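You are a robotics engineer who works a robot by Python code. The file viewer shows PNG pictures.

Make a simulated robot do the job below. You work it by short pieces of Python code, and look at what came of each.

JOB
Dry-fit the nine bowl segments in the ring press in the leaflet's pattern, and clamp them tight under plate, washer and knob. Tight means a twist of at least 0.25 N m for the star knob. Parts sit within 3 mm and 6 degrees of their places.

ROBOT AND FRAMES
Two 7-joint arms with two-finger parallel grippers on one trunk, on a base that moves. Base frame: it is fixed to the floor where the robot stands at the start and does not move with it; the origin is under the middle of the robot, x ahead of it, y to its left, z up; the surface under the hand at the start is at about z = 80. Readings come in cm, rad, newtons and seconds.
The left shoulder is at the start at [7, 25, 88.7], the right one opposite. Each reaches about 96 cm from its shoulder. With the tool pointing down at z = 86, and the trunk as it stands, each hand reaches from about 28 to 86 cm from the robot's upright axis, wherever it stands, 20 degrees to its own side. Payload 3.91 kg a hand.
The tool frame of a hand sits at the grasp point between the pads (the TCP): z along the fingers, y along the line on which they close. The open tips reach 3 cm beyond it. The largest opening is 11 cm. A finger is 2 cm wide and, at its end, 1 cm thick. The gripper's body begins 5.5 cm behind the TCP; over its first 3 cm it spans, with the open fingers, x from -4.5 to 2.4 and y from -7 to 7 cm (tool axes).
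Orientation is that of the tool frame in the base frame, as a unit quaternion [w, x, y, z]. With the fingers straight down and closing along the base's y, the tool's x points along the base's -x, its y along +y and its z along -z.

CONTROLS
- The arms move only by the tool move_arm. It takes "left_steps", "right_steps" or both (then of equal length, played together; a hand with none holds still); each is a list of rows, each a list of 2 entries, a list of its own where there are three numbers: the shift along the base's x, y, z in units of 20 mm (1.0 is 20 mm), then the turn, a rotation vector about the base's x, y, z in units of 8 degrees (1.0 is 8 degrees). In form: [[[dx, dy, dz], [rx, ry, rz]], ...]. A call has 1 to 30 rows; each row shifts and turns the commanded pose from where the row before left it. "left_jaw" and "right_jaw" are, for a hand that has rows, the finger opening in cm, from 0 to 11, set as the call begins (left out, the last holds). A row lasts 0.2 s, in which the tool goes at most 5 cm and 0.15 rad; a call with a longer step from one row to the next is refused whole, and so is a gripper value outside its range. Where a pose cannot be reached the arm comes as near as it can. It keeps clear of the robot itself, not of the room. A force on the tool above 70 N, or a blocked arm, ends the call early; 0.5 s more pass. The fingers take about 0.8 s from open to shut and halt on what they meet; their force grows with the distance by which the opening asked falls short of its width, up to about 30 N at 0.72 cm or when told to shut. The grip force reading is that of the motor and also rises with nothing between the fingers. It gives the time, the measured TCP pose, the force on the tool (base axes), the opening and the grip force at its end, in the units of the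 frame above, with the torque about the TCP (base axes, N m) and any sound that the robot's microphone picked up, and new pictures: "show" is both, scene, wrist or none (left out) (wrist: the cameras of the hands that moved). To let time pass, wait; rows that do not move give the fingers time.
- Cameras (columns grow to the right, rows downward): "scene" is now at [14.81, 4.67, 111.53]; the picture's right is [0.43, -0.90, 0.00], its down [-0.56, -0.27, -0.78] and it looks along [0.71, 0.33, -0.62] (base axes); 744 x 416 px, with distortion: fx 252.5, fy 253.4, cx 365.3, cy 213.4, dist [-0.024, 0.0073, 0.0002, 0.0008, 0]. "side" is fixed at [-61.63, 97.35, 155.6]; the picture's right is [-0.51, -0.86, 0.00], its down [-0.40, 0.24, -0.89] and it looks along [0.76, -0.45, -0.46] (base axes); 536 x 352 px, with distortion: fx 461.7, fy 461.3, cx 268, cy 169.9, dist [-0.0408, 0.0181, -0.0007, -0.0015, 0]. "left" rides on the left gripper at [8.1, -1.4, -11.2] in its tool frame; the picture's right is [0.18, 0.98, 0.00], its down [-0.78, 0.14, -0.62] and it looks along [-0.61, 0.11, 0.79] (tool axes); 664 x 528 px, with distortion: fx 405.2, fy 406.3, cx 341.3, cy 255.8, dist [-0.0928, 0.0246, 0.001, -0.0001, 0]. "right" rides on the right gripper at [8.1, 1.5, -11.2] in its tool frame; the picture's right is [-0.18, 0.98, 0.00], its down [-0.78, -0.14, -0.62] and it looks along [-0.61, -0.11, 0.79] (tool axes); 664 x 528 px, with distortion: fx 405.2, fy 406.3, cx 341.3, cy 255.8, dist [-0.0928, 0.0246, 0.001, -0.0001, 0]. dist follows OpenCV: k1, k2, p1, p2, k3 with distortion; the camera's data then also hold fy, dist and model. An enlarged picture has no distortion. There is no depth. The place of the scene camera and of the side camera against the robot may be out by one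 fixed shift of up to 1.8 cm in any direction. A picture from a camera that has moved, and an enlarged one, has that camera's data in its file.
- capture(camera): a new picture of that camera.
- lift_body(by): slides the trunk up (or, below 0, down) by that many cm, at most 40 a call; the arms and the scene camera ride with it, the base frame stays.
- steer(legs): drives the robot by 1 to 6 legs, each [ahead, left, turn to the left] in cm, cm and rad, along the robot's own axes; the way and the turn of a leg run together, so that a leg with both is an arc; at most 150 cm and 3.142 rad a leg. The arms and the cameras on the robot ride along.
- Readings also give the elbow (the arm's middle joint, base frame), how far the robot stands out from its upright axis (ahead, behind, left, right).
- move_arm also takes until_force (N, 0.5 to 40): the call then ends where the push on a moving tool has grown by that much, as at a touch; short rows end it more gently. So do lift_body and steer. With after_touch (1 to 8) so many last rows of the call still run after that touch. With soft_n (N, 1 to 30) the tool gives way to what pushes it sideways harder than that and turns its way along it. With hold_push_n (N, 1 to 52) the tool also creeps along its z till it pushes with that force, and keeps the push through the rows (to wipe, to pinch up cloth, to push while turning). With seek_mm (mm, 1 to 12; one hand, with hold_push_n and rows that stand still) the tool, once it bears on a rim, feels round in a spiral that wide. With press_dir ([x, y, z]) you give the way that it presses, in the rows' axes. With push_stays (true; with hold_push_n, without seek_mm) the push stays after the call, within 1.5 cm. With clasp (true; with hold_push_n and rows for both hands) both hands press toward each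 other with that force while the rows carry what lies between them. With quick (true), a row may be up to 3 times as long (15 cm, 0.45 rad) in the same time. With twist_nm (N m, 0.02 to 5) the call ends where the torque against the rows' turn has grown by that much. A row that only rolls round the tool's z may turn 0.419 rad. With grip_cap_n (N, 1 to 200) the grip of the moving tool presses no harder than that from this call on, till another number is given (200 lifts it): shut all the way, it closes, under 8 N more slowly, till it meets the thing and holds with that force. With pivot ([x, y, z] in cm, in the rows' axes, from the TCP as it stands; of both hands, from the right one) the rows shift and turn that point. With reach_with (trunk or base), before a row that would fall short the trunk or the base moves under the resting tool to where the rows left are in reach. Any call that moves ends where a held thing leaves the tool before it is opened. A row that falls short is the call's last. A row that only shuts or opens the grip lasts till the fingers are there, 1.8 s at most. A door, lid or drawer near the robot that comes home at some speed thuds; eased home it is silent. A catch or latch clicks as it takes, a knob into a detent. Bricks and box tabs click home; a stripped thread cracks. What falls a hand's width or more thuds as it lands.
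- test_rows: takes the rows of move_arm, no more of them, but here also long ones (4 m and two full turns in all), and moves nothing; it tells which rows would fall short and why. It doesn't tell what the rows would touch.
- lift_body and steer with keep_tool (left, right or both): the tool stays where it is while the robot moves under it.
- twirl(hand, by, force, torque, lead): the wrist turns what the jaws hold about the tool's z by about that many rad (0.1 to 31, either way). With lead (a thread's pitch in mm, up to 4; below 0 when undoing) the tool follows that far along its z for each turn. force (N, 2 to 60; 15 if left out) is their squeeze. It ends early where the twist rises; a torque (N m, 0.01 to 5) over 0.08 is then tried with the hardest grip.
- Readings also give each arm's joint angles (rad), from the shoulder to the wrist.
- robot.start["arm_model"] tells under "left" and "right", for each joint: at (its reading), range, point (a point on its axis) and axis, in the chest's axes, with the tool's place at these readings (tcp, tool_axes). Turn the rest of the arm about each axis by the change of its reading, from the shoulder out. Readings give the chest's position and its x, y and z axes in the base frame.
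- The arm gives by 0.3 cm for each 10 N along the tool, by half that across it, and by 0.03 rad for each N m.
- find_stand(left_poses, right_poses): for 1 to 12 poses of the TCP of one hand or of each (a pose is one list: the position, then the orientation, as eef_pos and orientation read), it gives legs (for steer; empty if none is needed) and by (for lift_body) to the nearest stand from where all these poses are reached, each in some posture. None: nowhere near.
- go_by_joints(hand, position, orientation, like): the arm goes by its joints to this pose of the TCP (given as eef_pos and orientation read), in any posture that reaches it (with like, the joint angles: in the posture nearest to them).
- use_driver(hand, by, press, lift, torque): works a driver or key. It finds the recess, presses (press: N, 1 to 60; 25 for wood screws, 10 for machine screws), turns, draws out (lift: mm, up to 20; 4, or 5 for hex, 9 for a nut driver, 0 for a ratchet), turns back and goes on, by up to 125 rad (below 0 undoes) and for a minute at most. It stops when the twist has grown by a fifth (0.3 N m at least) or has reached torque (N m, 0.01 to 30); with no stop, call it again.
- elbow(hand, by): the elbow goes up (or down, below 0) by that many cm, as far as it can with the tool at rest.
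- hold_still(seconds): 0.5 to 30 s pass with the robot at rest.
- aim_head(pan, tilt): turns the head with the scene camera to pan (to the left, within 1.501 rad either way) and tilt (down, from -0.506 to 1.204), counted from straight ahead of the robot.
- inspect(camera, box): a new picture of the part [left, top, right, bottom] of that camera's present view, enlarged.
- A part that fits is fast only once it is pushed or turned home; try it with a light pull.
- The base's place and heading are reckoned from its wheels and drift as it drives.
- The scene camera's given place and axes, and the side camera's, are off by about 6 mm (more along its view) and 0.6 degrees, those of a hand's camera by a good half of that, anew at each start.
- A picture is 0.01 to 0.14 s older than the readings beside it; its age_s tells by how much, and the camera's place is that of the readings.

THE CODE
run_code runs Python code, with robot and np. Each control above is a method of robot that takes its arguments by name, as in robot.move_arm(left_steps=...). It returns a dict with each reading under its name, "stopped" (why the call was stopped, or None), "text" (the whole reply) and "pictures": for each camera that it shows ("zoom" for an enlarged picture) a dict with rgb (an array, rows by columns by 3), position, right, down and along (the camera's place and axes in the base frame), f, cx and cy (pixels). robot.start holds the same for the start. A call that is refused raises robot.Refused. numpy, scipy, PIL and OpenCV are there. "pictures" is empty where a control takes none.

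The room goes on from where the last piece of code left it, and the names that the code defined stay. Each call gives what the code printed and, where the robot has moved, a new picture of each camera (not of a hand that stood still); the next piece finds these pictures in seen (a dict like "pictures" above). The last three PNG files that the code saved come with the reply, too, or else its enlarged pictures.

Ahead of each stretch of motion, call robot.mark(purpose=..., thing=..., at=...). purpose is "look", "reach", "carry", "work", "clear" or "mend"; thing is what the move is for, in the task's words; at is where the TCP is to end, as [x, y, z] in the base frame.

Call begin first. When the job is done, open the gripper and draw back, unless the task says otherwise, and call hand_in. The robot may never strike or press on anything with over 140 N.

Request:
begin()

```text
The code runs in /workdir/runs/start0.
time: 0.0
left_eef_pos: [42.75, 50.56, 110.37]
left_orientation: [-0.001, -0.001, 1.0, 0.001]
left_contact_force: [0.1, -0.8, -0.5]
left_ft_torque: [-0.02, 0.0, -0.01]
left_finger_gap: 11.01
left_finger_force: 0.1
left_joint angles: [-0.005, 2.253, 0.426, 1.473, 2.269, -1.955, 0.197]
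left_elbow: [8.88, 55.39, 114.67]
right_eef_pos: [49.81, 5.85, 116.78]
right_orientation: [-0.001, 0.0, 1.0, 0.0]
right_contact_force: [0.3, 0.0, -0.3]
right_ft_torque: [0.03, -0.01, 0.0]
right_finger_gap: 11.0
right_finger_force: 0.1
right_joint angles: [2.428, 0.003, -1.609, 0.942, -0.808, 2.009, -2.04]
right_elbow: [33.24, -23.44, 118.8]
trunk travel left (down, up): [-32.2, 61.8]
robot x, y, heading: [-0.0, -0.05, 0.003]
stands out: [55.2, 29.0, 63.7, 30.8]
chest position: [0.36, 0.15, 88.65]
chest axes: [[1.0, 0.0, -0.0029], [0.0, 1.0, -0.0019], [0.0029, 0.0019, 1.0]]
head pan, tilt: [0.44, 0.668]
at 0 s; pictures: scene, right, left, side
```

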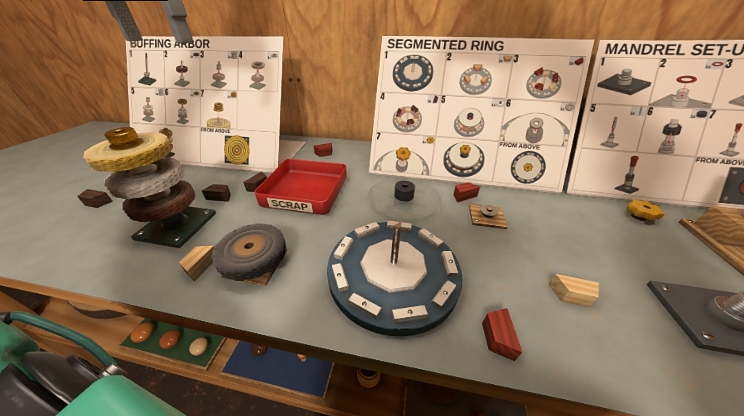

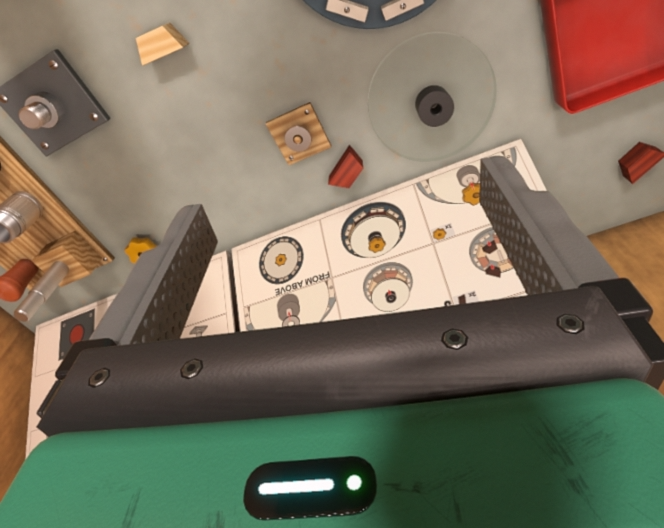

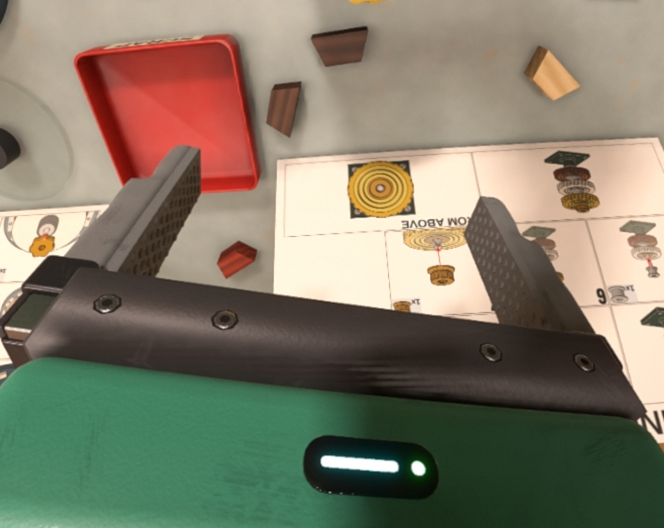

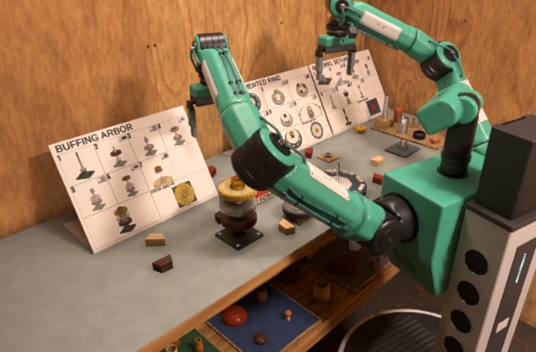

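```python
from PIL import Image
import cv2
def save(p,name):
    Image.fromarray(np.asarray(p['rgb']).astype(np.uint8)).save(name)
Z={}
def insp(cam,box,name):
    r=robot.inspect(camera=cam,box=box)
    p=r['pictures']['zoom']; Z[name]=p; save(p,name+'.png'); return p
p=insp('scene',[365,30,595,195],'leaf')
print({k:(v if k!='rgb' else v.shape) for k,v in p.items()})
insp('scene',[375,48,515,140],'leaf1')
insp('scene',[450,48,590,140],'leaf2')
print(robot.start.keys())
print(robot.start['arm_model'])
```

```text
{'position': array([ 14.81,   4.67, 111.53]), 'right': array([ 4.256e-01, -9.049e-01,  5.000e-04]), 'down': array([-0.5629, -0.2651, -0.7829]), 'along': array([ 0.7086,  0.3329, -0.6222]), 'f': 627.0, 'cx': 82.3, 'cy': 462.3, 'age_s': 0.032, 'rgb': (417, 744, 3)}
dict_keys(['stopped', 'text', 'time', 'left_eef_pos', 'left_orientation', 'left_contact_force', 'left_ft_torque', 'left_finger_gap', 'left_finger_force', 'left_joint angles', 'left_elbow', 'right_eef_pos', 'right_orientation', 'right_contact_force', 'right_ft_torque', 'right_finger_gap', 'right_finger_force', 'right_joint angles', 'right_elbow', 'trunk travel left (down, up)', 'robot x, y, heading', 'stands out', 'chest position', 'chest axes', 'head pan, tilt', 'pictures', 'arm_model'])
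{'left': {'at': [-0.00576, 2.2527, 0.42569, 1.47253, 2.26806, -1.95425, 0.19722], 'range': [[-1.15192, 2.96706], [-0.40143, 2.56563], [-2.56563, 2.56563], [0.03491, 2.51327], [-2.86234, 2.86234], [-2.00713, 2.00713], [-3.00197, 3.00197]], 'point': [[6.74, 17.27, 0.09], [6.74, 24.83, 0.1], [6.77, 34.13, 7.68], [8.64, 55.32, 26.0], [19.21, 54.74, 31.67], [42.04, 50.12, 41.18], [42.07, 50.13, 35.68]], 'axis': [[0.0, -1.0, -0.0019], [1.0, 0.0, -0.003], [-0.0019, -0.7752, -0.6318], [0.4109, 0.5754, -0.7072], [-0.9075, 0.1836, -0.3779], [-0.1967, -0.9805, -0.004], [-0.0049, -0.0031, 1.0]], 'slides': [False, False, False, False, False, False, False], 'tcp': [42.14, 50.18, 22.18], 'tool_axes': [[-1.0, 0.0008, -0.0049], [0.0008, 1.0, 0.0031], [0.0049, 0.0031, -1.0]]}, 'right': {'at': [2.42845, 0.00279, -1.60937, 0.943, -0.80879, 2.00852, -2.04081], 'range': [[-1.15192, 2.96706], [-0.40143, 2.56563], [-2.56563, 2.56563], [0.03491, 2.51327], [-2.86234, 2.86234], [-2.00713, 2.00713], [-3.00197, 3.00197]], 'point': [[6.74, -17.61, 0.02], [6.74, -25.17, 0.01], [14.57, -25.22, 9.1], [32.89, -23.34, 30.29], [38.74, -14.97, 36.61], [49.01, 5.31, 47.39], [49.03, 5.33, 41.89]], 'axis': [[0.0, -1.0, -0.0019], [0.7582, 0.0012, -0.652], [0.652, -0.0043, 0.7582], [-0.7576, 0.0374, 0.6516], [0.4082, 0.8062, 0.4283], [-0.8915, 0.4529, -0.003], [0.0048, 0.0029, -1.0]], 'slides': [False, False, False, False, False, False, False], 'tcp': [49.1, 5.37, 28.39], 'tool_axes': [[-1.0, 0.0001, -0.0048], [0.0001, 1.0, 0.0029], [0.0048, 0.0029, -1.0]]}}
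at 0 s; pictures: leaf.png, leaf1.png, leaf2.png
```

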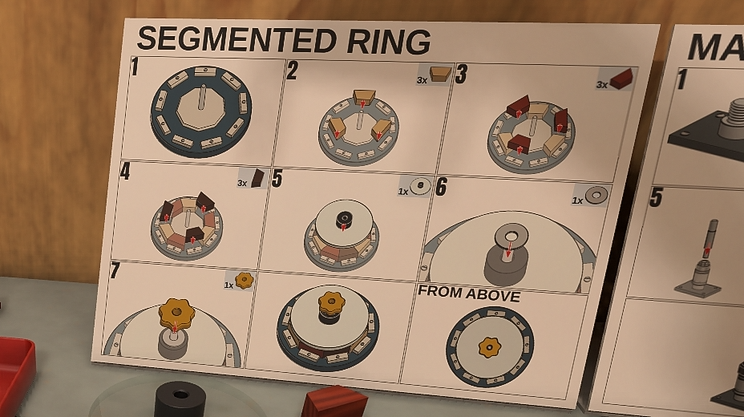

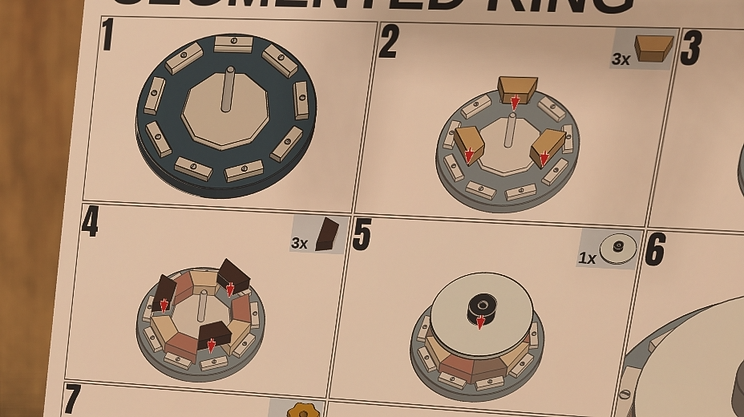

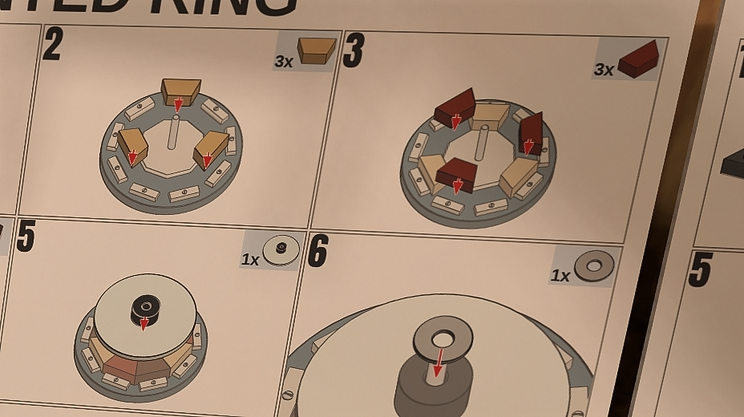

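```python
insp('scene',[445,55,515,100],'p2')
insp('scene',[510,55,585,103],'p3')
insp('scene',[378,92,445,138],'p4')
```

```text
at 0 s; pictures: p2.png, p3.png, p4.png
```

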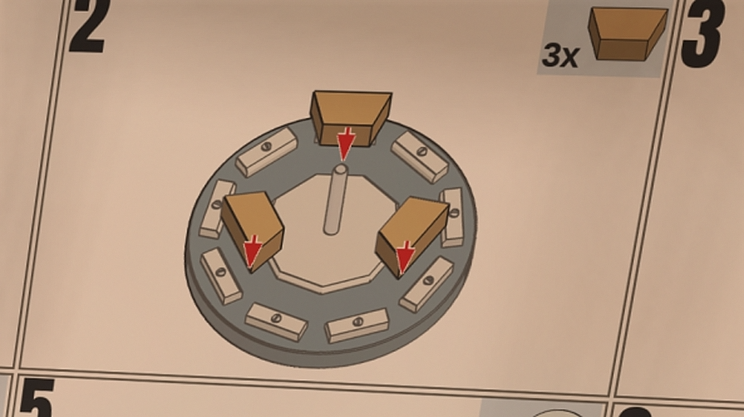

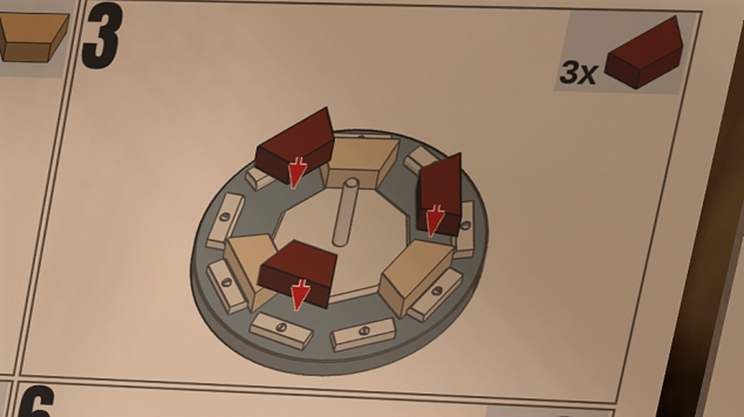

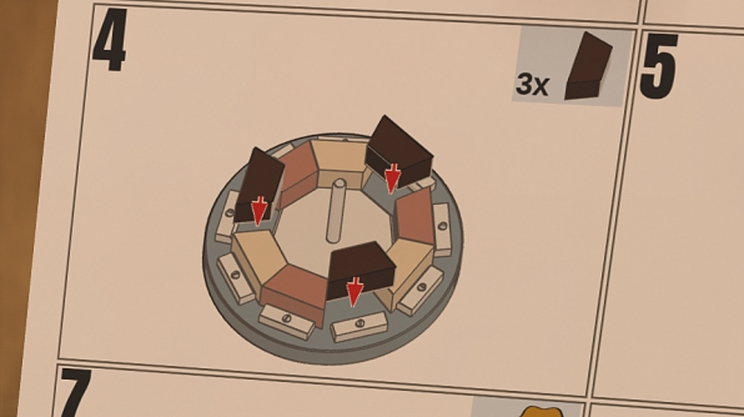

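```python
insp('scene',[315,205,475,345],'press')
insp('scene',[355,165,525,235],'plate')
insp('scene',[470,250,620,370],'segsR')
```

```text
at 0 s; pictures: press.png, plate.png, segsR.png
```

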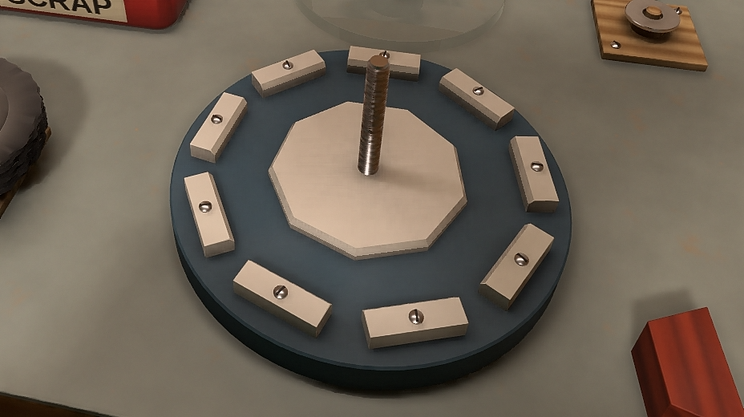

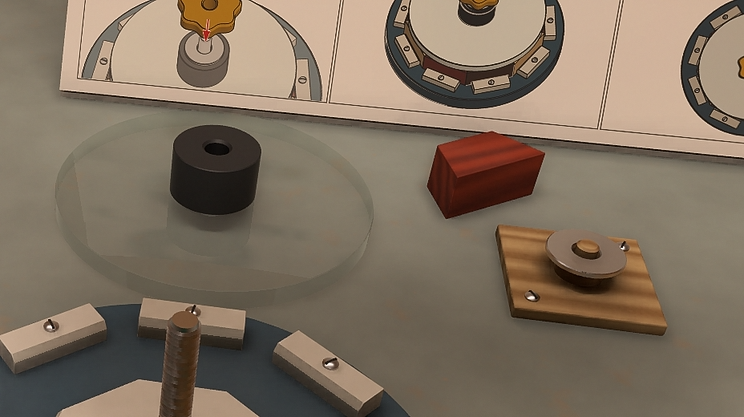

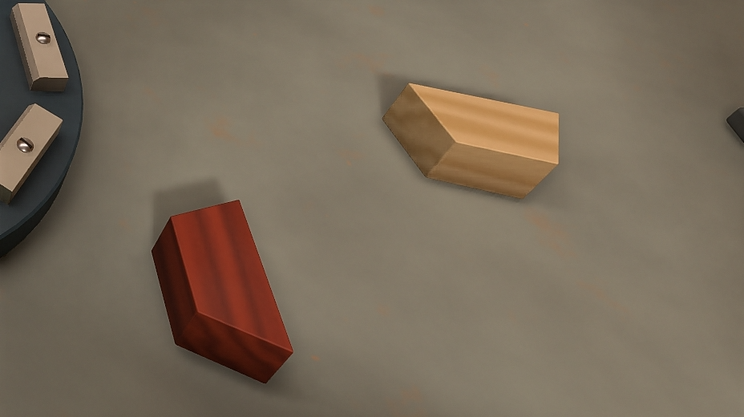

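```python
insp('scene',[60,120,290,290],'segsL')
insp('scene',[190,130,360,225],'scrap')
insp('side',[130,140,330,290],'sideL')
```

```text
at 0 s; pictures: segsL.png, scrap.png, sideL.png
```

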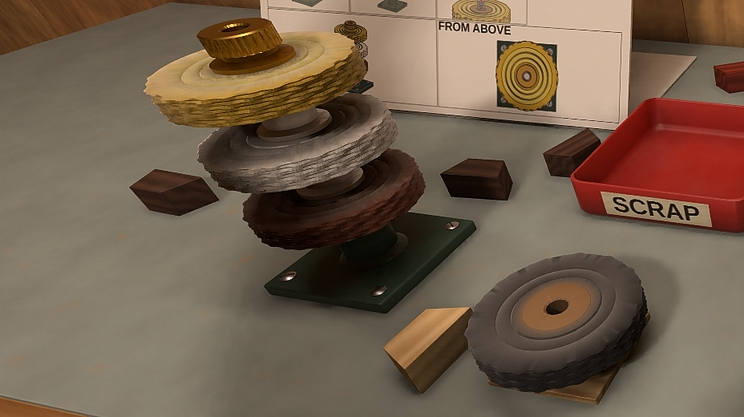

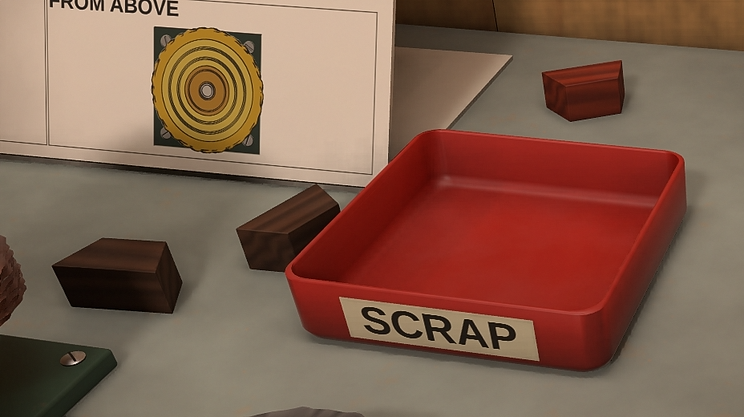

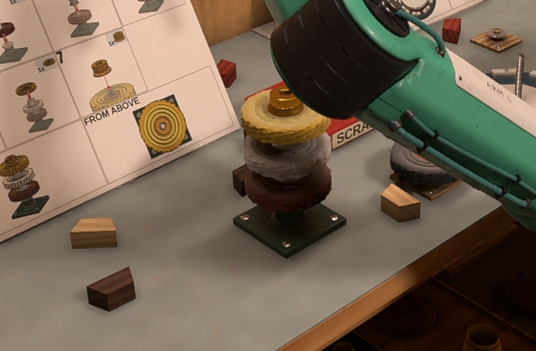

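```python
S0=robot.start['pictures']
for k,p in S0.items(): print(k,{kk:(v if kk!='rgb' else v.shape) for kk,v in p.items()})
insp('right',[110,0,230,95],'r_light')
insp('right',[250,85,390,200],'r_washer')
insp('left',[250,10,390,145],'l_dark')
```

```text
scene {'position': array([ 14.81,   4.67, 111.53]), 'right': array([ 4.256e-01, -9.049e-01,  5.000e-04]), 'down': array([-0.5629, -0.2651, -0.7829]), 'along': array([ 0.7086,  0.3329, -0.6222]), 'f': 252.5, 'cx': 365.3, 'cy': 213.4, 'fy': 253.4, 'dist': array([-0.024 ,  0.0073,  0.0002,  0.0008,  0.    ]), 'model': 'radial', 'age_s': 0.032, 'rgb': (416, 744, 3)}
right {'position': array([ 41.6 ,   7.39, 127.91]), 'right': array([ 0.1776,  0.9841, -0.0012]), 'down': array([ 0.7754, -0.1391,  0.616 ]), 'along': array([ 0.606 , -0.1103, -0.7878]), 'f': 405.2, 'cx': 341.3, 'cy': 255.8, 'fy': 406.3, 'dist': array([-0.0928,  0.0246,  0.001 , -0.0001,  0.    ]), 'model': 'radial', 'age_s': 0.04, 'rgb': (528, 664, 3)}
left {'position': array([ 34.78,  49.07, 121.52]), 'right': array([-1.778e-01,  9.840e-01, -1.000e-04]), 'down': array([0.7762, 0.1403, 0.6148]), 'along': array([ 0.605 ,  0.1092, -0.7887]), 'f': 405.2, 'cx': 341.3, 'cy': 255.8, 'fy': 406.3, 'dist': array([-0.0928,  0.0246,  0.001 , -0.0001,  0.    ]), 'model': 'radial', 'age_s': 0.034, 'rgb': (528, 664, 3)}
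side {'position': array([-61.63,  97.35, 155.6 ]), 'right': array([-0.5103, -0.86  ,  0.    ]), 'down': array([-0.3964,  0.2352, -0.8874]), 'along': array([ 0.7632, -0.4529, -0.4609]), 'f': 461.7, 'cx': 268.0, 'cy': 169.9, 'fy': 461.3, 'dist': array([-0.0408,  0.0181, -0.0007, -0.0015,  0.    ]), 'model': 'radial', 'age_s': 0.102, 'rgb': (352, 536, 3)}
at 0 s; pictures: r_light.png, r_washer.png, l_dark.png
```

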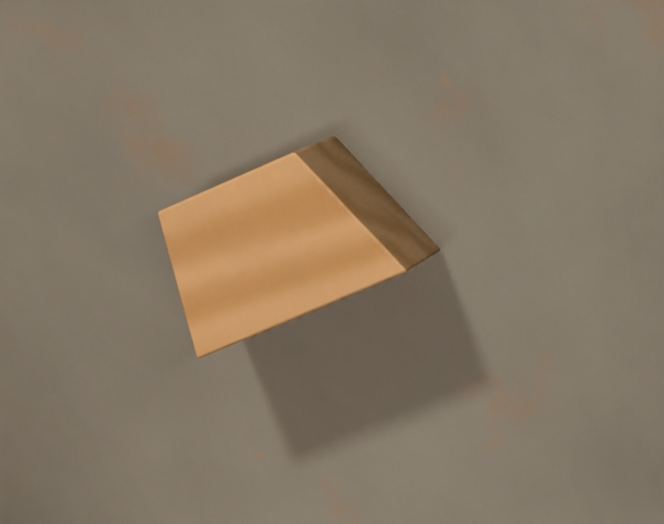

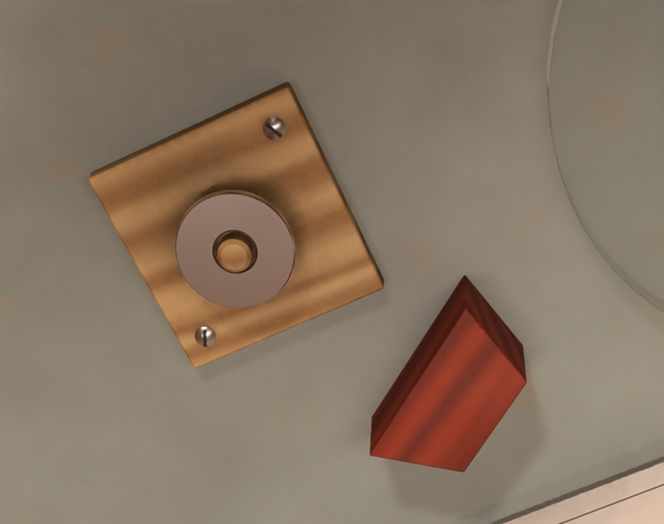

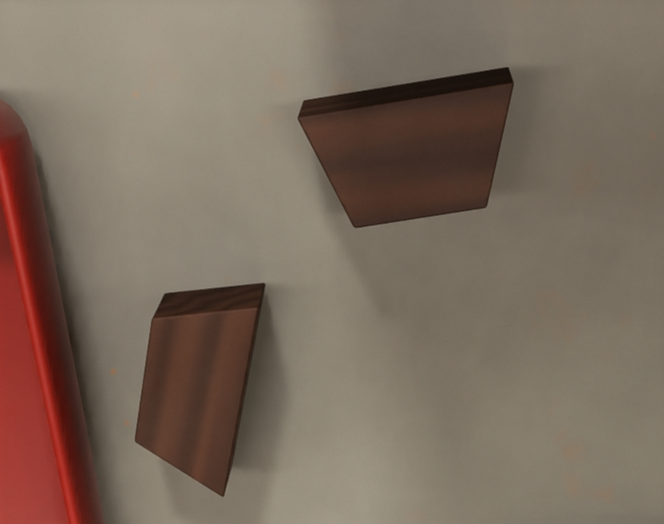

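```python
insp('scene',[610,185,690,235],'s_knob')
insp('right',[350,20,520,170],'r_plate')
insp('left',[505,30,605,110],'l_light')
```

```text
at 0 s; pictures: s_knob.png, r_plate.png, l_light.png
```

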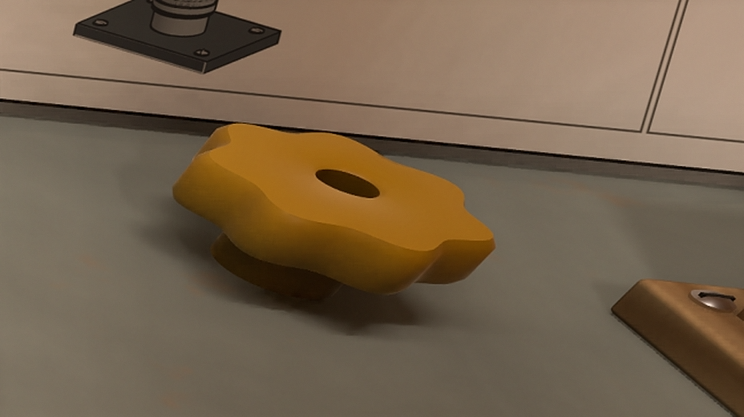

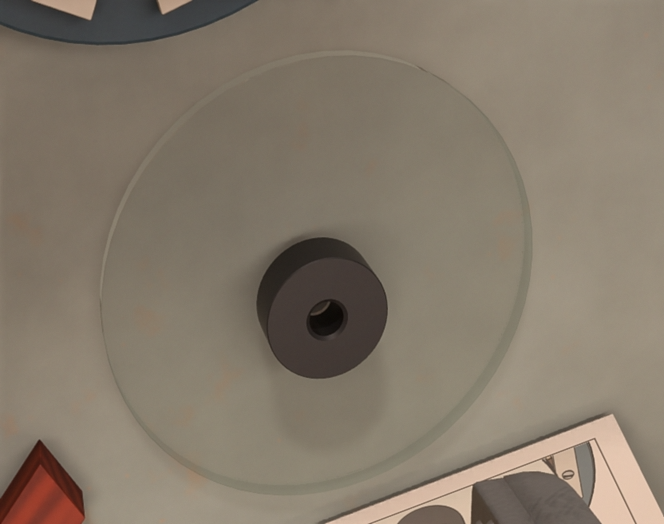

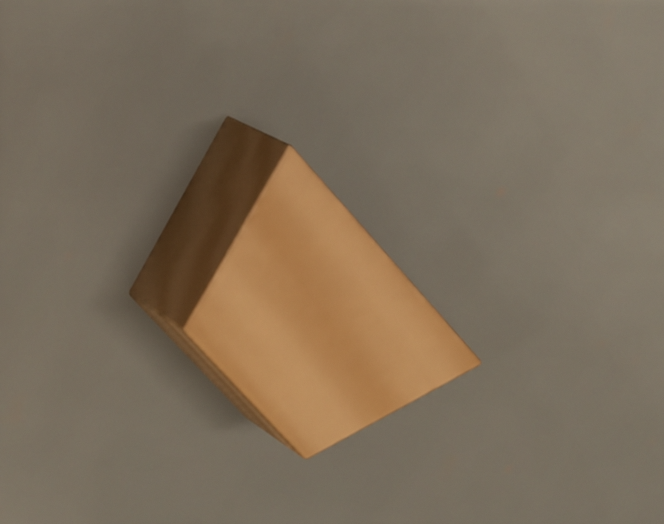

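```python
np.set_printoptions(precision=2,suppress=True,linewidth=160)
from scipy.spatial.transform import Rotation as Rot
from scipy.optimize import least_squares
def camR(p):
    M=np.array([p['right'],p['down'],p['along']],float).T
    u,s,vt=np.linalg.svd(M); return u@vt
def ray(p,uv):
    uv=np.atleast_2d(np.array(uv,float))
    fx=p['f'];fy=p.get('fy',fx)
    if 'dist' in p:
        K=np.array([[fx,0,p['cx']],[0,fy,p['cy']],[0,0,1]])
        n=cv2.undistortPoints(uv.reshape(-1,1,2),K,np.array(p['dist'],float)).reshape(-1,2)
    else: n=np.c_[(uv[:,0]-p['cx'])/fx,(uv[:,1]-p['cy'])/fy]
    d=np.c_[n,np.ones(len(n))]@camR(p).T
    return d/np.linalg.norm(d,axis=1)[:,None]
def bp(p,uv,z):
    d=ray(p,uv);o=np.array(p['position'],float)
    return o+d*((z-o[2])/d[:,2])[:,None]
def proj(p,X):
    X=np.atleast_2d(np.array(X,float))
    c=(X-np.array(p['position']))@camR(p)
    x=c[:,0]/c[:,2];y=c[:,1]/c[:,2]
    if 'dist' in p:
        k1,k2,p1,p2,k3=p['dist'];r2=x*x+y*y;g=1+k1*r2+k2*r2**2+k3*r2**3
        x,y=x*g+2*p1*x*y+p2*(r2+2*x*x),y*g+p1*(r2+2*y*y)+2*p2*x*y
    return np.c_[p['f']*x+p['cx'],p.get('fy',p['f'])*y+p['cy']]
def tri(obs):
    A=np.zeros((3,3));b=np.zeros(3)
    for p,uv in obs:
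        d=ray(p,uv)[0];M=np.eye(3)-np.outer(d,d);A+=M;b+=M@np.array(p['position'])
    X=np.linalg.solve(A,b)
    e=[np.linalg.norm(np.cross(ray(p,uv)[0],X-p['position'])) for p,uv in obs]
    return X,np.array(e)
# light right
a=[(159,212),(296,153),(406,270),(198,357),(335,137),(440,250)]
b=[(558,163),(456,144),(410,83),(559,113),(428,177),(383,120)]
for u,v in zip(a,b): print(tri([(Z['r_light'],u),(Z['segsR'],v)]))
def sides(P): return np.linalg.norm(P-np.roll(P,-1,0),axis=1)
for z in (82,82.5,83):
  print(z)
  for n,uv in [('r_light',a[:4]),('segsR',b[:4]),('segsR',[(171,216),(240,200),(293,351),(198,312)]),('r_washer',[(467,308),(526,380),(464,471),(370,455)]),('l_dark',[(298,118),(513,82),(486,207),(355,227)]),('l_dark',[(152,319),(258,308),(224,496),(135,440)]),('l_light',[(289,145),(480,363),(306,458),(184,328)])]:
    P=bp(Z[n],uv,z);print(n,P.mean(0),sides(P))
print('hub',tri([(Z['r_plate'],(327,319)),(Z['plate'],(216,148))]))
print('washerpeg',tri([(Z['r_washer'],(234,256)),(Z['plate'],(588,245))]))
print('red',tri([(Z['r_washer'],(467,308)),(Z['plate'],(455,176))]),tri([(Z['r_washer'],(465,275)),(Z['plate'],(446,218))]))
```

```text
(array([ 44.55, -14.76,  82.92]), array([0.1, 0.1]))
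(array([ 44.1 , -11.59,  82.73]), array([0.05, 0.05]))
(array([ 46.43, -10.2 ,  82.98]), array([0.03, 0.03]))
(array([ 47.18, -15.25,  83.02]), array([0.1, 0.1]))
(array([ 44.1 , -11.6 ,  80.49]), array([0.05, 0.05]))
(array([ 46.47, -10.27,  80.47]), array([0.01, 0.01]))
82
r_light [ 45.66 -13.29  82.  ] [3.3  2.72 5.16 2.74]
segsR [ 46.57 -13.6   82.  ] [3.52 2.98 5.41 2.89]
segsR [35.57 -3.93 82.  ] [2.9  5.39 2.87 3.49]
r_washer [64.26  4.03 82.  ] [2.69 3.31 2.74 5.21]
l_dark [41.92 50.35 82.  ] [5.13 2.75 3.26 2.72]
l_dark [48.44 45.6  82.  ] [2.75 5.11 2.76 3.23]
l_light [40.55 70.7  82.  ] [5.14 2.72 3.27 2.72]
82.5
r_light [ 45.61 -13.06  82.5 ] [3.26 2.69 5.11 2.71]
segsR [ 46.03 -13.29  82.5 ] [3.46 2.93 5.31 2.85]
segsR [35.22 -3.78 82.5 ] [2.85 5.3  2.82 3.43]
r_washer [64.02  4.07 82.5 ] [2.66 3.27 2.71 5.15]
l_dark [41.83 50.34 82.5 ] [5.07 2.71 3.22 2.69]
l_dark [48.27 45.65 82.5 ] [2.72 5.05 2.72 3.19]
l_light [40.48 70.42 82.5 ] [5.07 2.68 3.23 2.69]
83
r_light [ 45.57 -12.84  83.  ] [3.23 2.66 5.05 2.68]
segsR [ 45.49 -12.98  83.  ] [3.4  2.87 5.22 2.8 ]
segsR [34.87 -3.64 83.  ] [2.8  5.21 2.77 3.37]
r_washer [63.77  4.11 83.  ] [2.63 3.23 2.68 5.09]
l_dark [41.74 50.32 83.  ] [5.   2.68 3.18 2.65]
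l_dark [48.1  45.69 83.  ] [2.68 4.98 2.69 3.15]
l_light [40.4  70.15 83.  ] [5.01 2.65 3.19 2.65]
hub (array([57.14, 15.37, 84.34]), array([0.44, 0.44]))
washerpeg (array([58.52, -0.67, 83.09]), array([0.18, 0.18]))
red (array([60.76,  5.2 , 83.57]), array([0.3, 0.3])) (array([60.87,  5.12, 81.16]), array([0.26, 0.26]))
at 0 s; pictures: none, as the robot has not moved
```

```python
ZT=82.45
cor=[]
for u,v in zip(a[:4],b[:4]): cor.append((bp(Z['r_light'],u,ZT)[0],'segsR',v))
for u,v in zip(a[4:],b[4:]): cor.append((bp(Z['r_light'],u,80)[0],'segsR',v))
for u,v in [((467,308),(455,176)),((526,380),(437,146)),((464,471),(493,131)),((370,455),(545,151))]: cor.append((bp(Z['r_washer'],u,ZT)[0],'plate',v))
for u,v in [((298,118),(155,274)),((513,82),(52,266)),((486,207),(103,238)),((355,227),(166,242)),((152,319),(289,233)),((258,308),(237,229)),((224,496),(317,183)),((135,440),(340,206))]: cor.append((bp(Z['l_dark'],u,ZT)[0],'scrap',v))
def adj(p,x):
    q=dict(p);R=Rot.from_rotvec(x[3:6]).as_matrix()@camR(p)
    q['position']=np.array(p['position'])+x[:3];q['right'],q['down'],q['along']=R.T;return q
def res(x):
    r=[]
    for X,n,v in cor:
        q=adj(Z[n],x);r+=list(np.cross(ray(q,v)[0],X-q['position'])/0.25)
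    return np.r_[r,x[:3]/1.2,x[3:]/0.01]
s=least_squares(res,np.zeros(6));xs=s.x;print(xs[:3],np.degrees(xs[3:]),np.abs(s.fun).max())
def ortho(p,z,x0,x1,y0,y1,sc,grid=10):
    H=int((x1-x0)*sc);W=int((y1-y0)*sc)
    xx,yy=np.meshgrid(x1-np.arange(H)/sc,y1-np.arange(W)/sc,indexing='ij')
    X=np.c_[xx.ravel(),yy.ravel(),np.full(H*W,z)]
    uv=proj(p,X);c=(X-p['position'])@camR(p);bad=(c[:,2]<1)|(np.hypot(c[:,0],c[:,1])>2*c[:,2]);uv[bad]=-10
    uv=uv.reshape(H,W,2).astype(np.float32)
    im=cv2.remap(np.ascontiguousarray(p['rgb']).astype(np.uint8),uv[...,0],uv[...,1],cv2.INTER_CUBIC)
    if grid:
        for g in np.arange(np.ceil(x0/grid)*grid,x1,grid):
            r=int(round((x1-g)*sc));im[min(r,H-1),::3]=(0,255,255);cv2.putText(im,'%g'%g,(2,r-2),0,0.4,(255,255,0))
        for g in np.arange(np.ceil(y0/grid)*grid,y1,grid):
            c=int(round((y1-g)*sc));im[::3,min(c,W-1)]=(0,255,255);cv2.putText(im,'%g'%g,(c+2,12),0,0.4,(255,255,0))
    return im
Image.fromarray(ortho(adj(S0['scene'],xs),80,0,100,-50,100,8)).save('o1.png')
Image.fromarray(np.maximum(ortho(S0['left'],80,0,100,-50,100,8),0)).save('o2.png')
Image.fromarray(ortho(S0['side'],80,0,100,-50,100,8)).save('o3.png')
```

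```text
[ 0.72 -0.44 -1.02] [-0.07  0.15 -0.01] 0.853984119890565
at 0 s; pictures: o1.png, o2.png, o3.png
```

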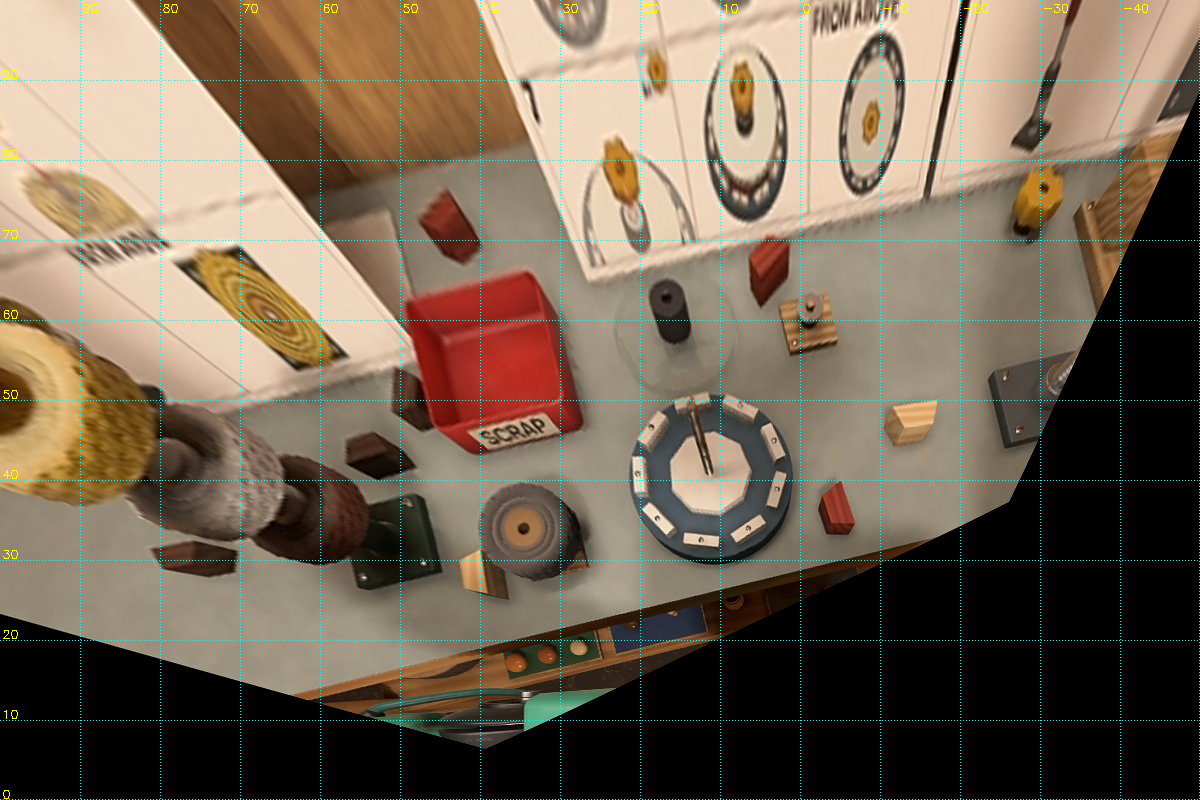

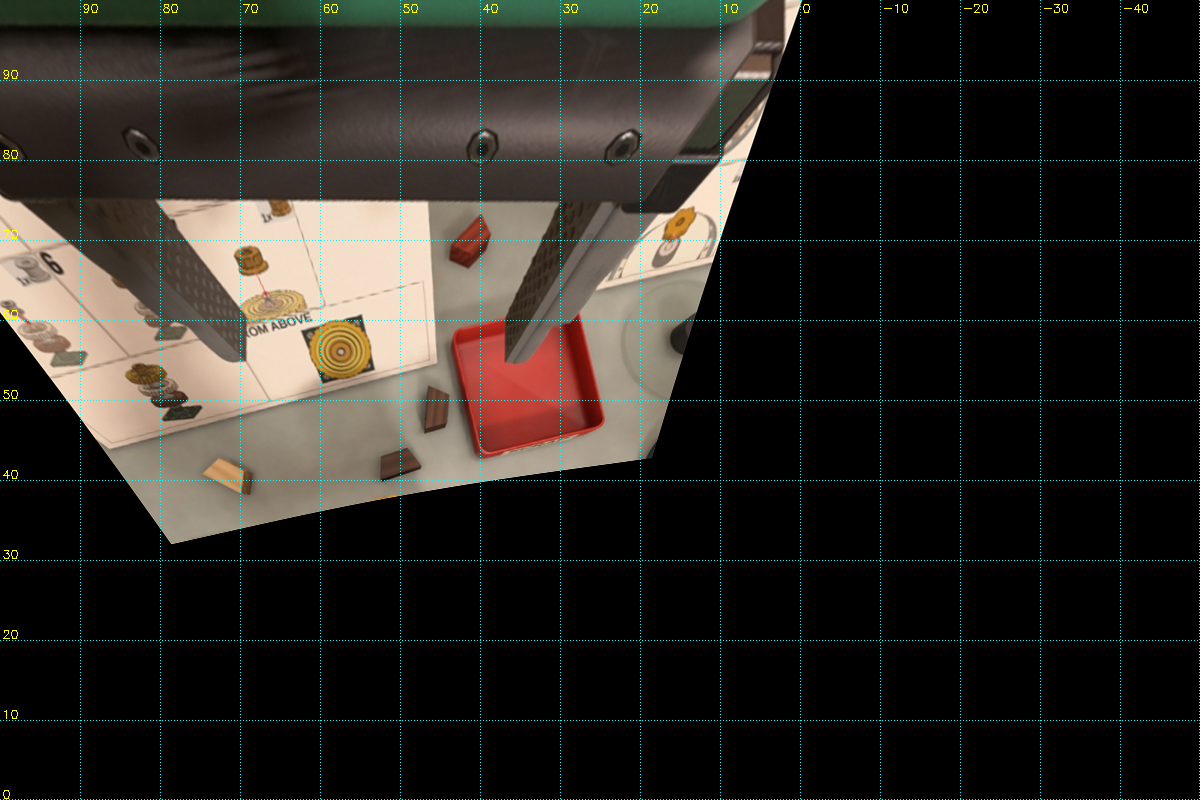

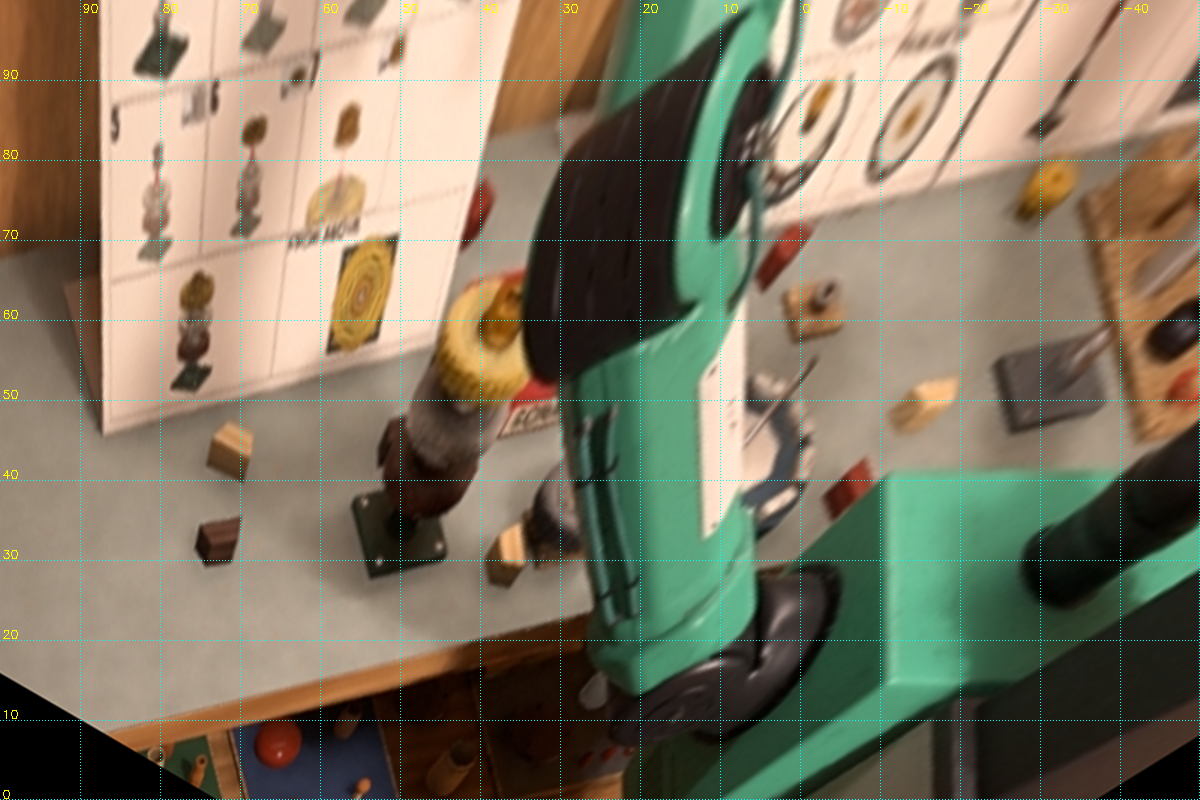

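```python
insp('scene',[165,228,255,290],'s_l2')
insp('scene',[65,175,135,220],'s_d3')
insp('left',[195,225,285,295],'l_red')
```

```text
at 0 s; pictures: s_l2.png, s_d3.png, l_red.png
```

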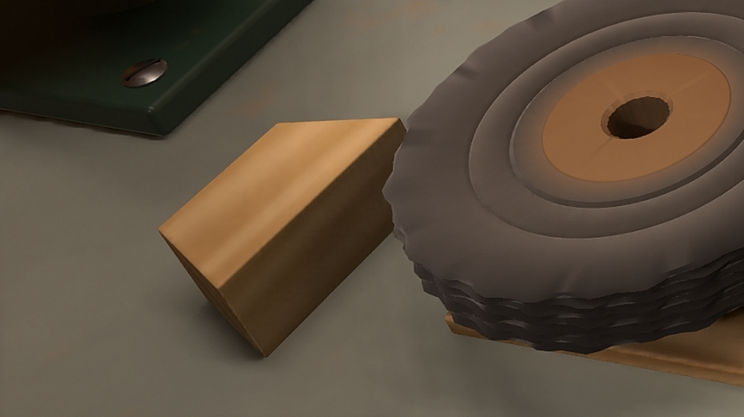

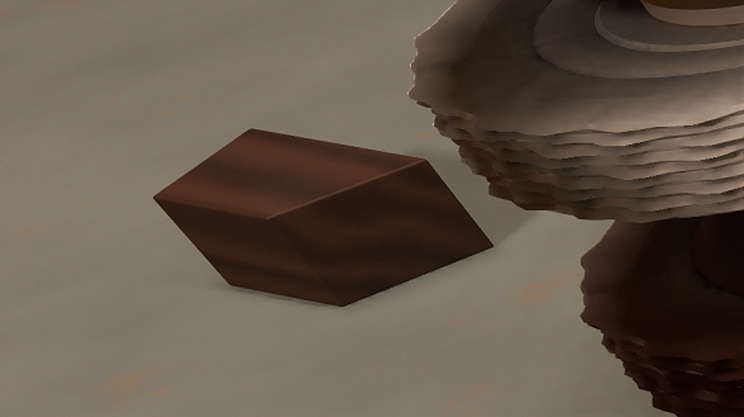

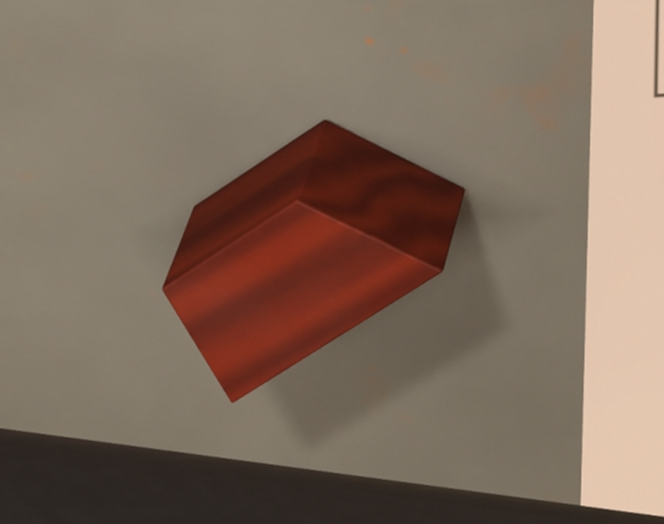

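```python
insp('scene',[340,265,450,330],'pr_a')
insp('scene',[340,212,450,277],'pr_b')
insp('scene',[400,240,470,315],'pr_c')
```

```text
at 0 s; pictures: pr_a.png, pr_b.png, pr_c.png
```

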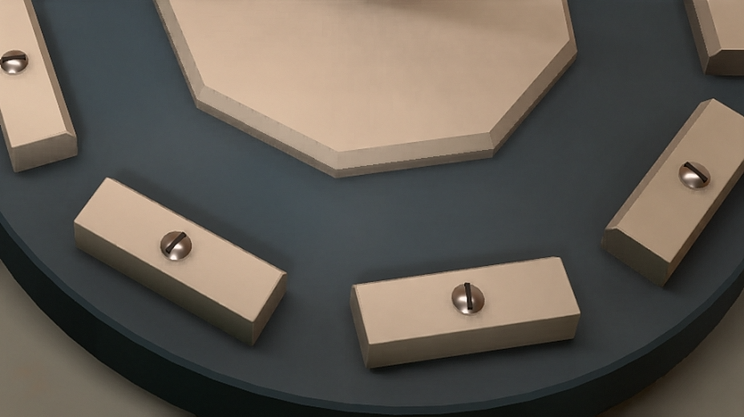

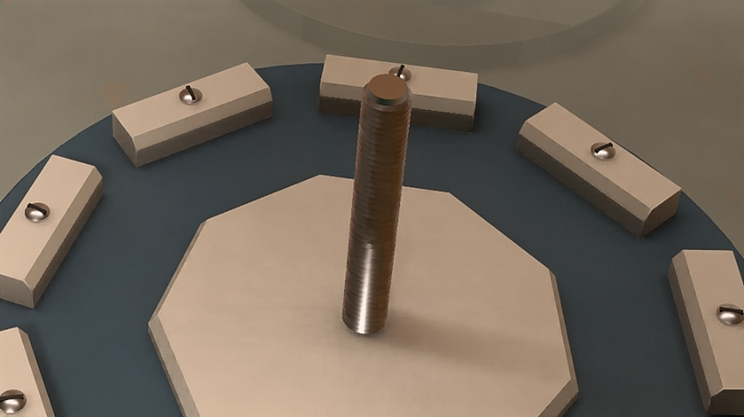

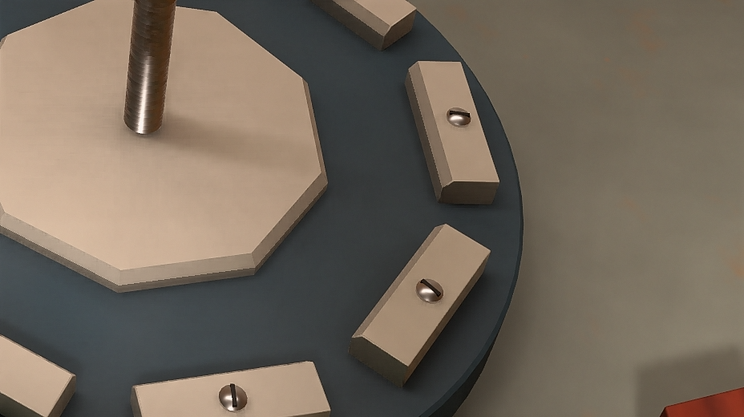

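```python
insp('right',[300,0,440,60],'r_press')
insp('side',[310,150,385,205],'sd_press')
insp('side',[135,222,195,282],'sd_segs')
```

```text
at 0 s; pictures: r_press.png, sd_press.png, sd_segs.png
```

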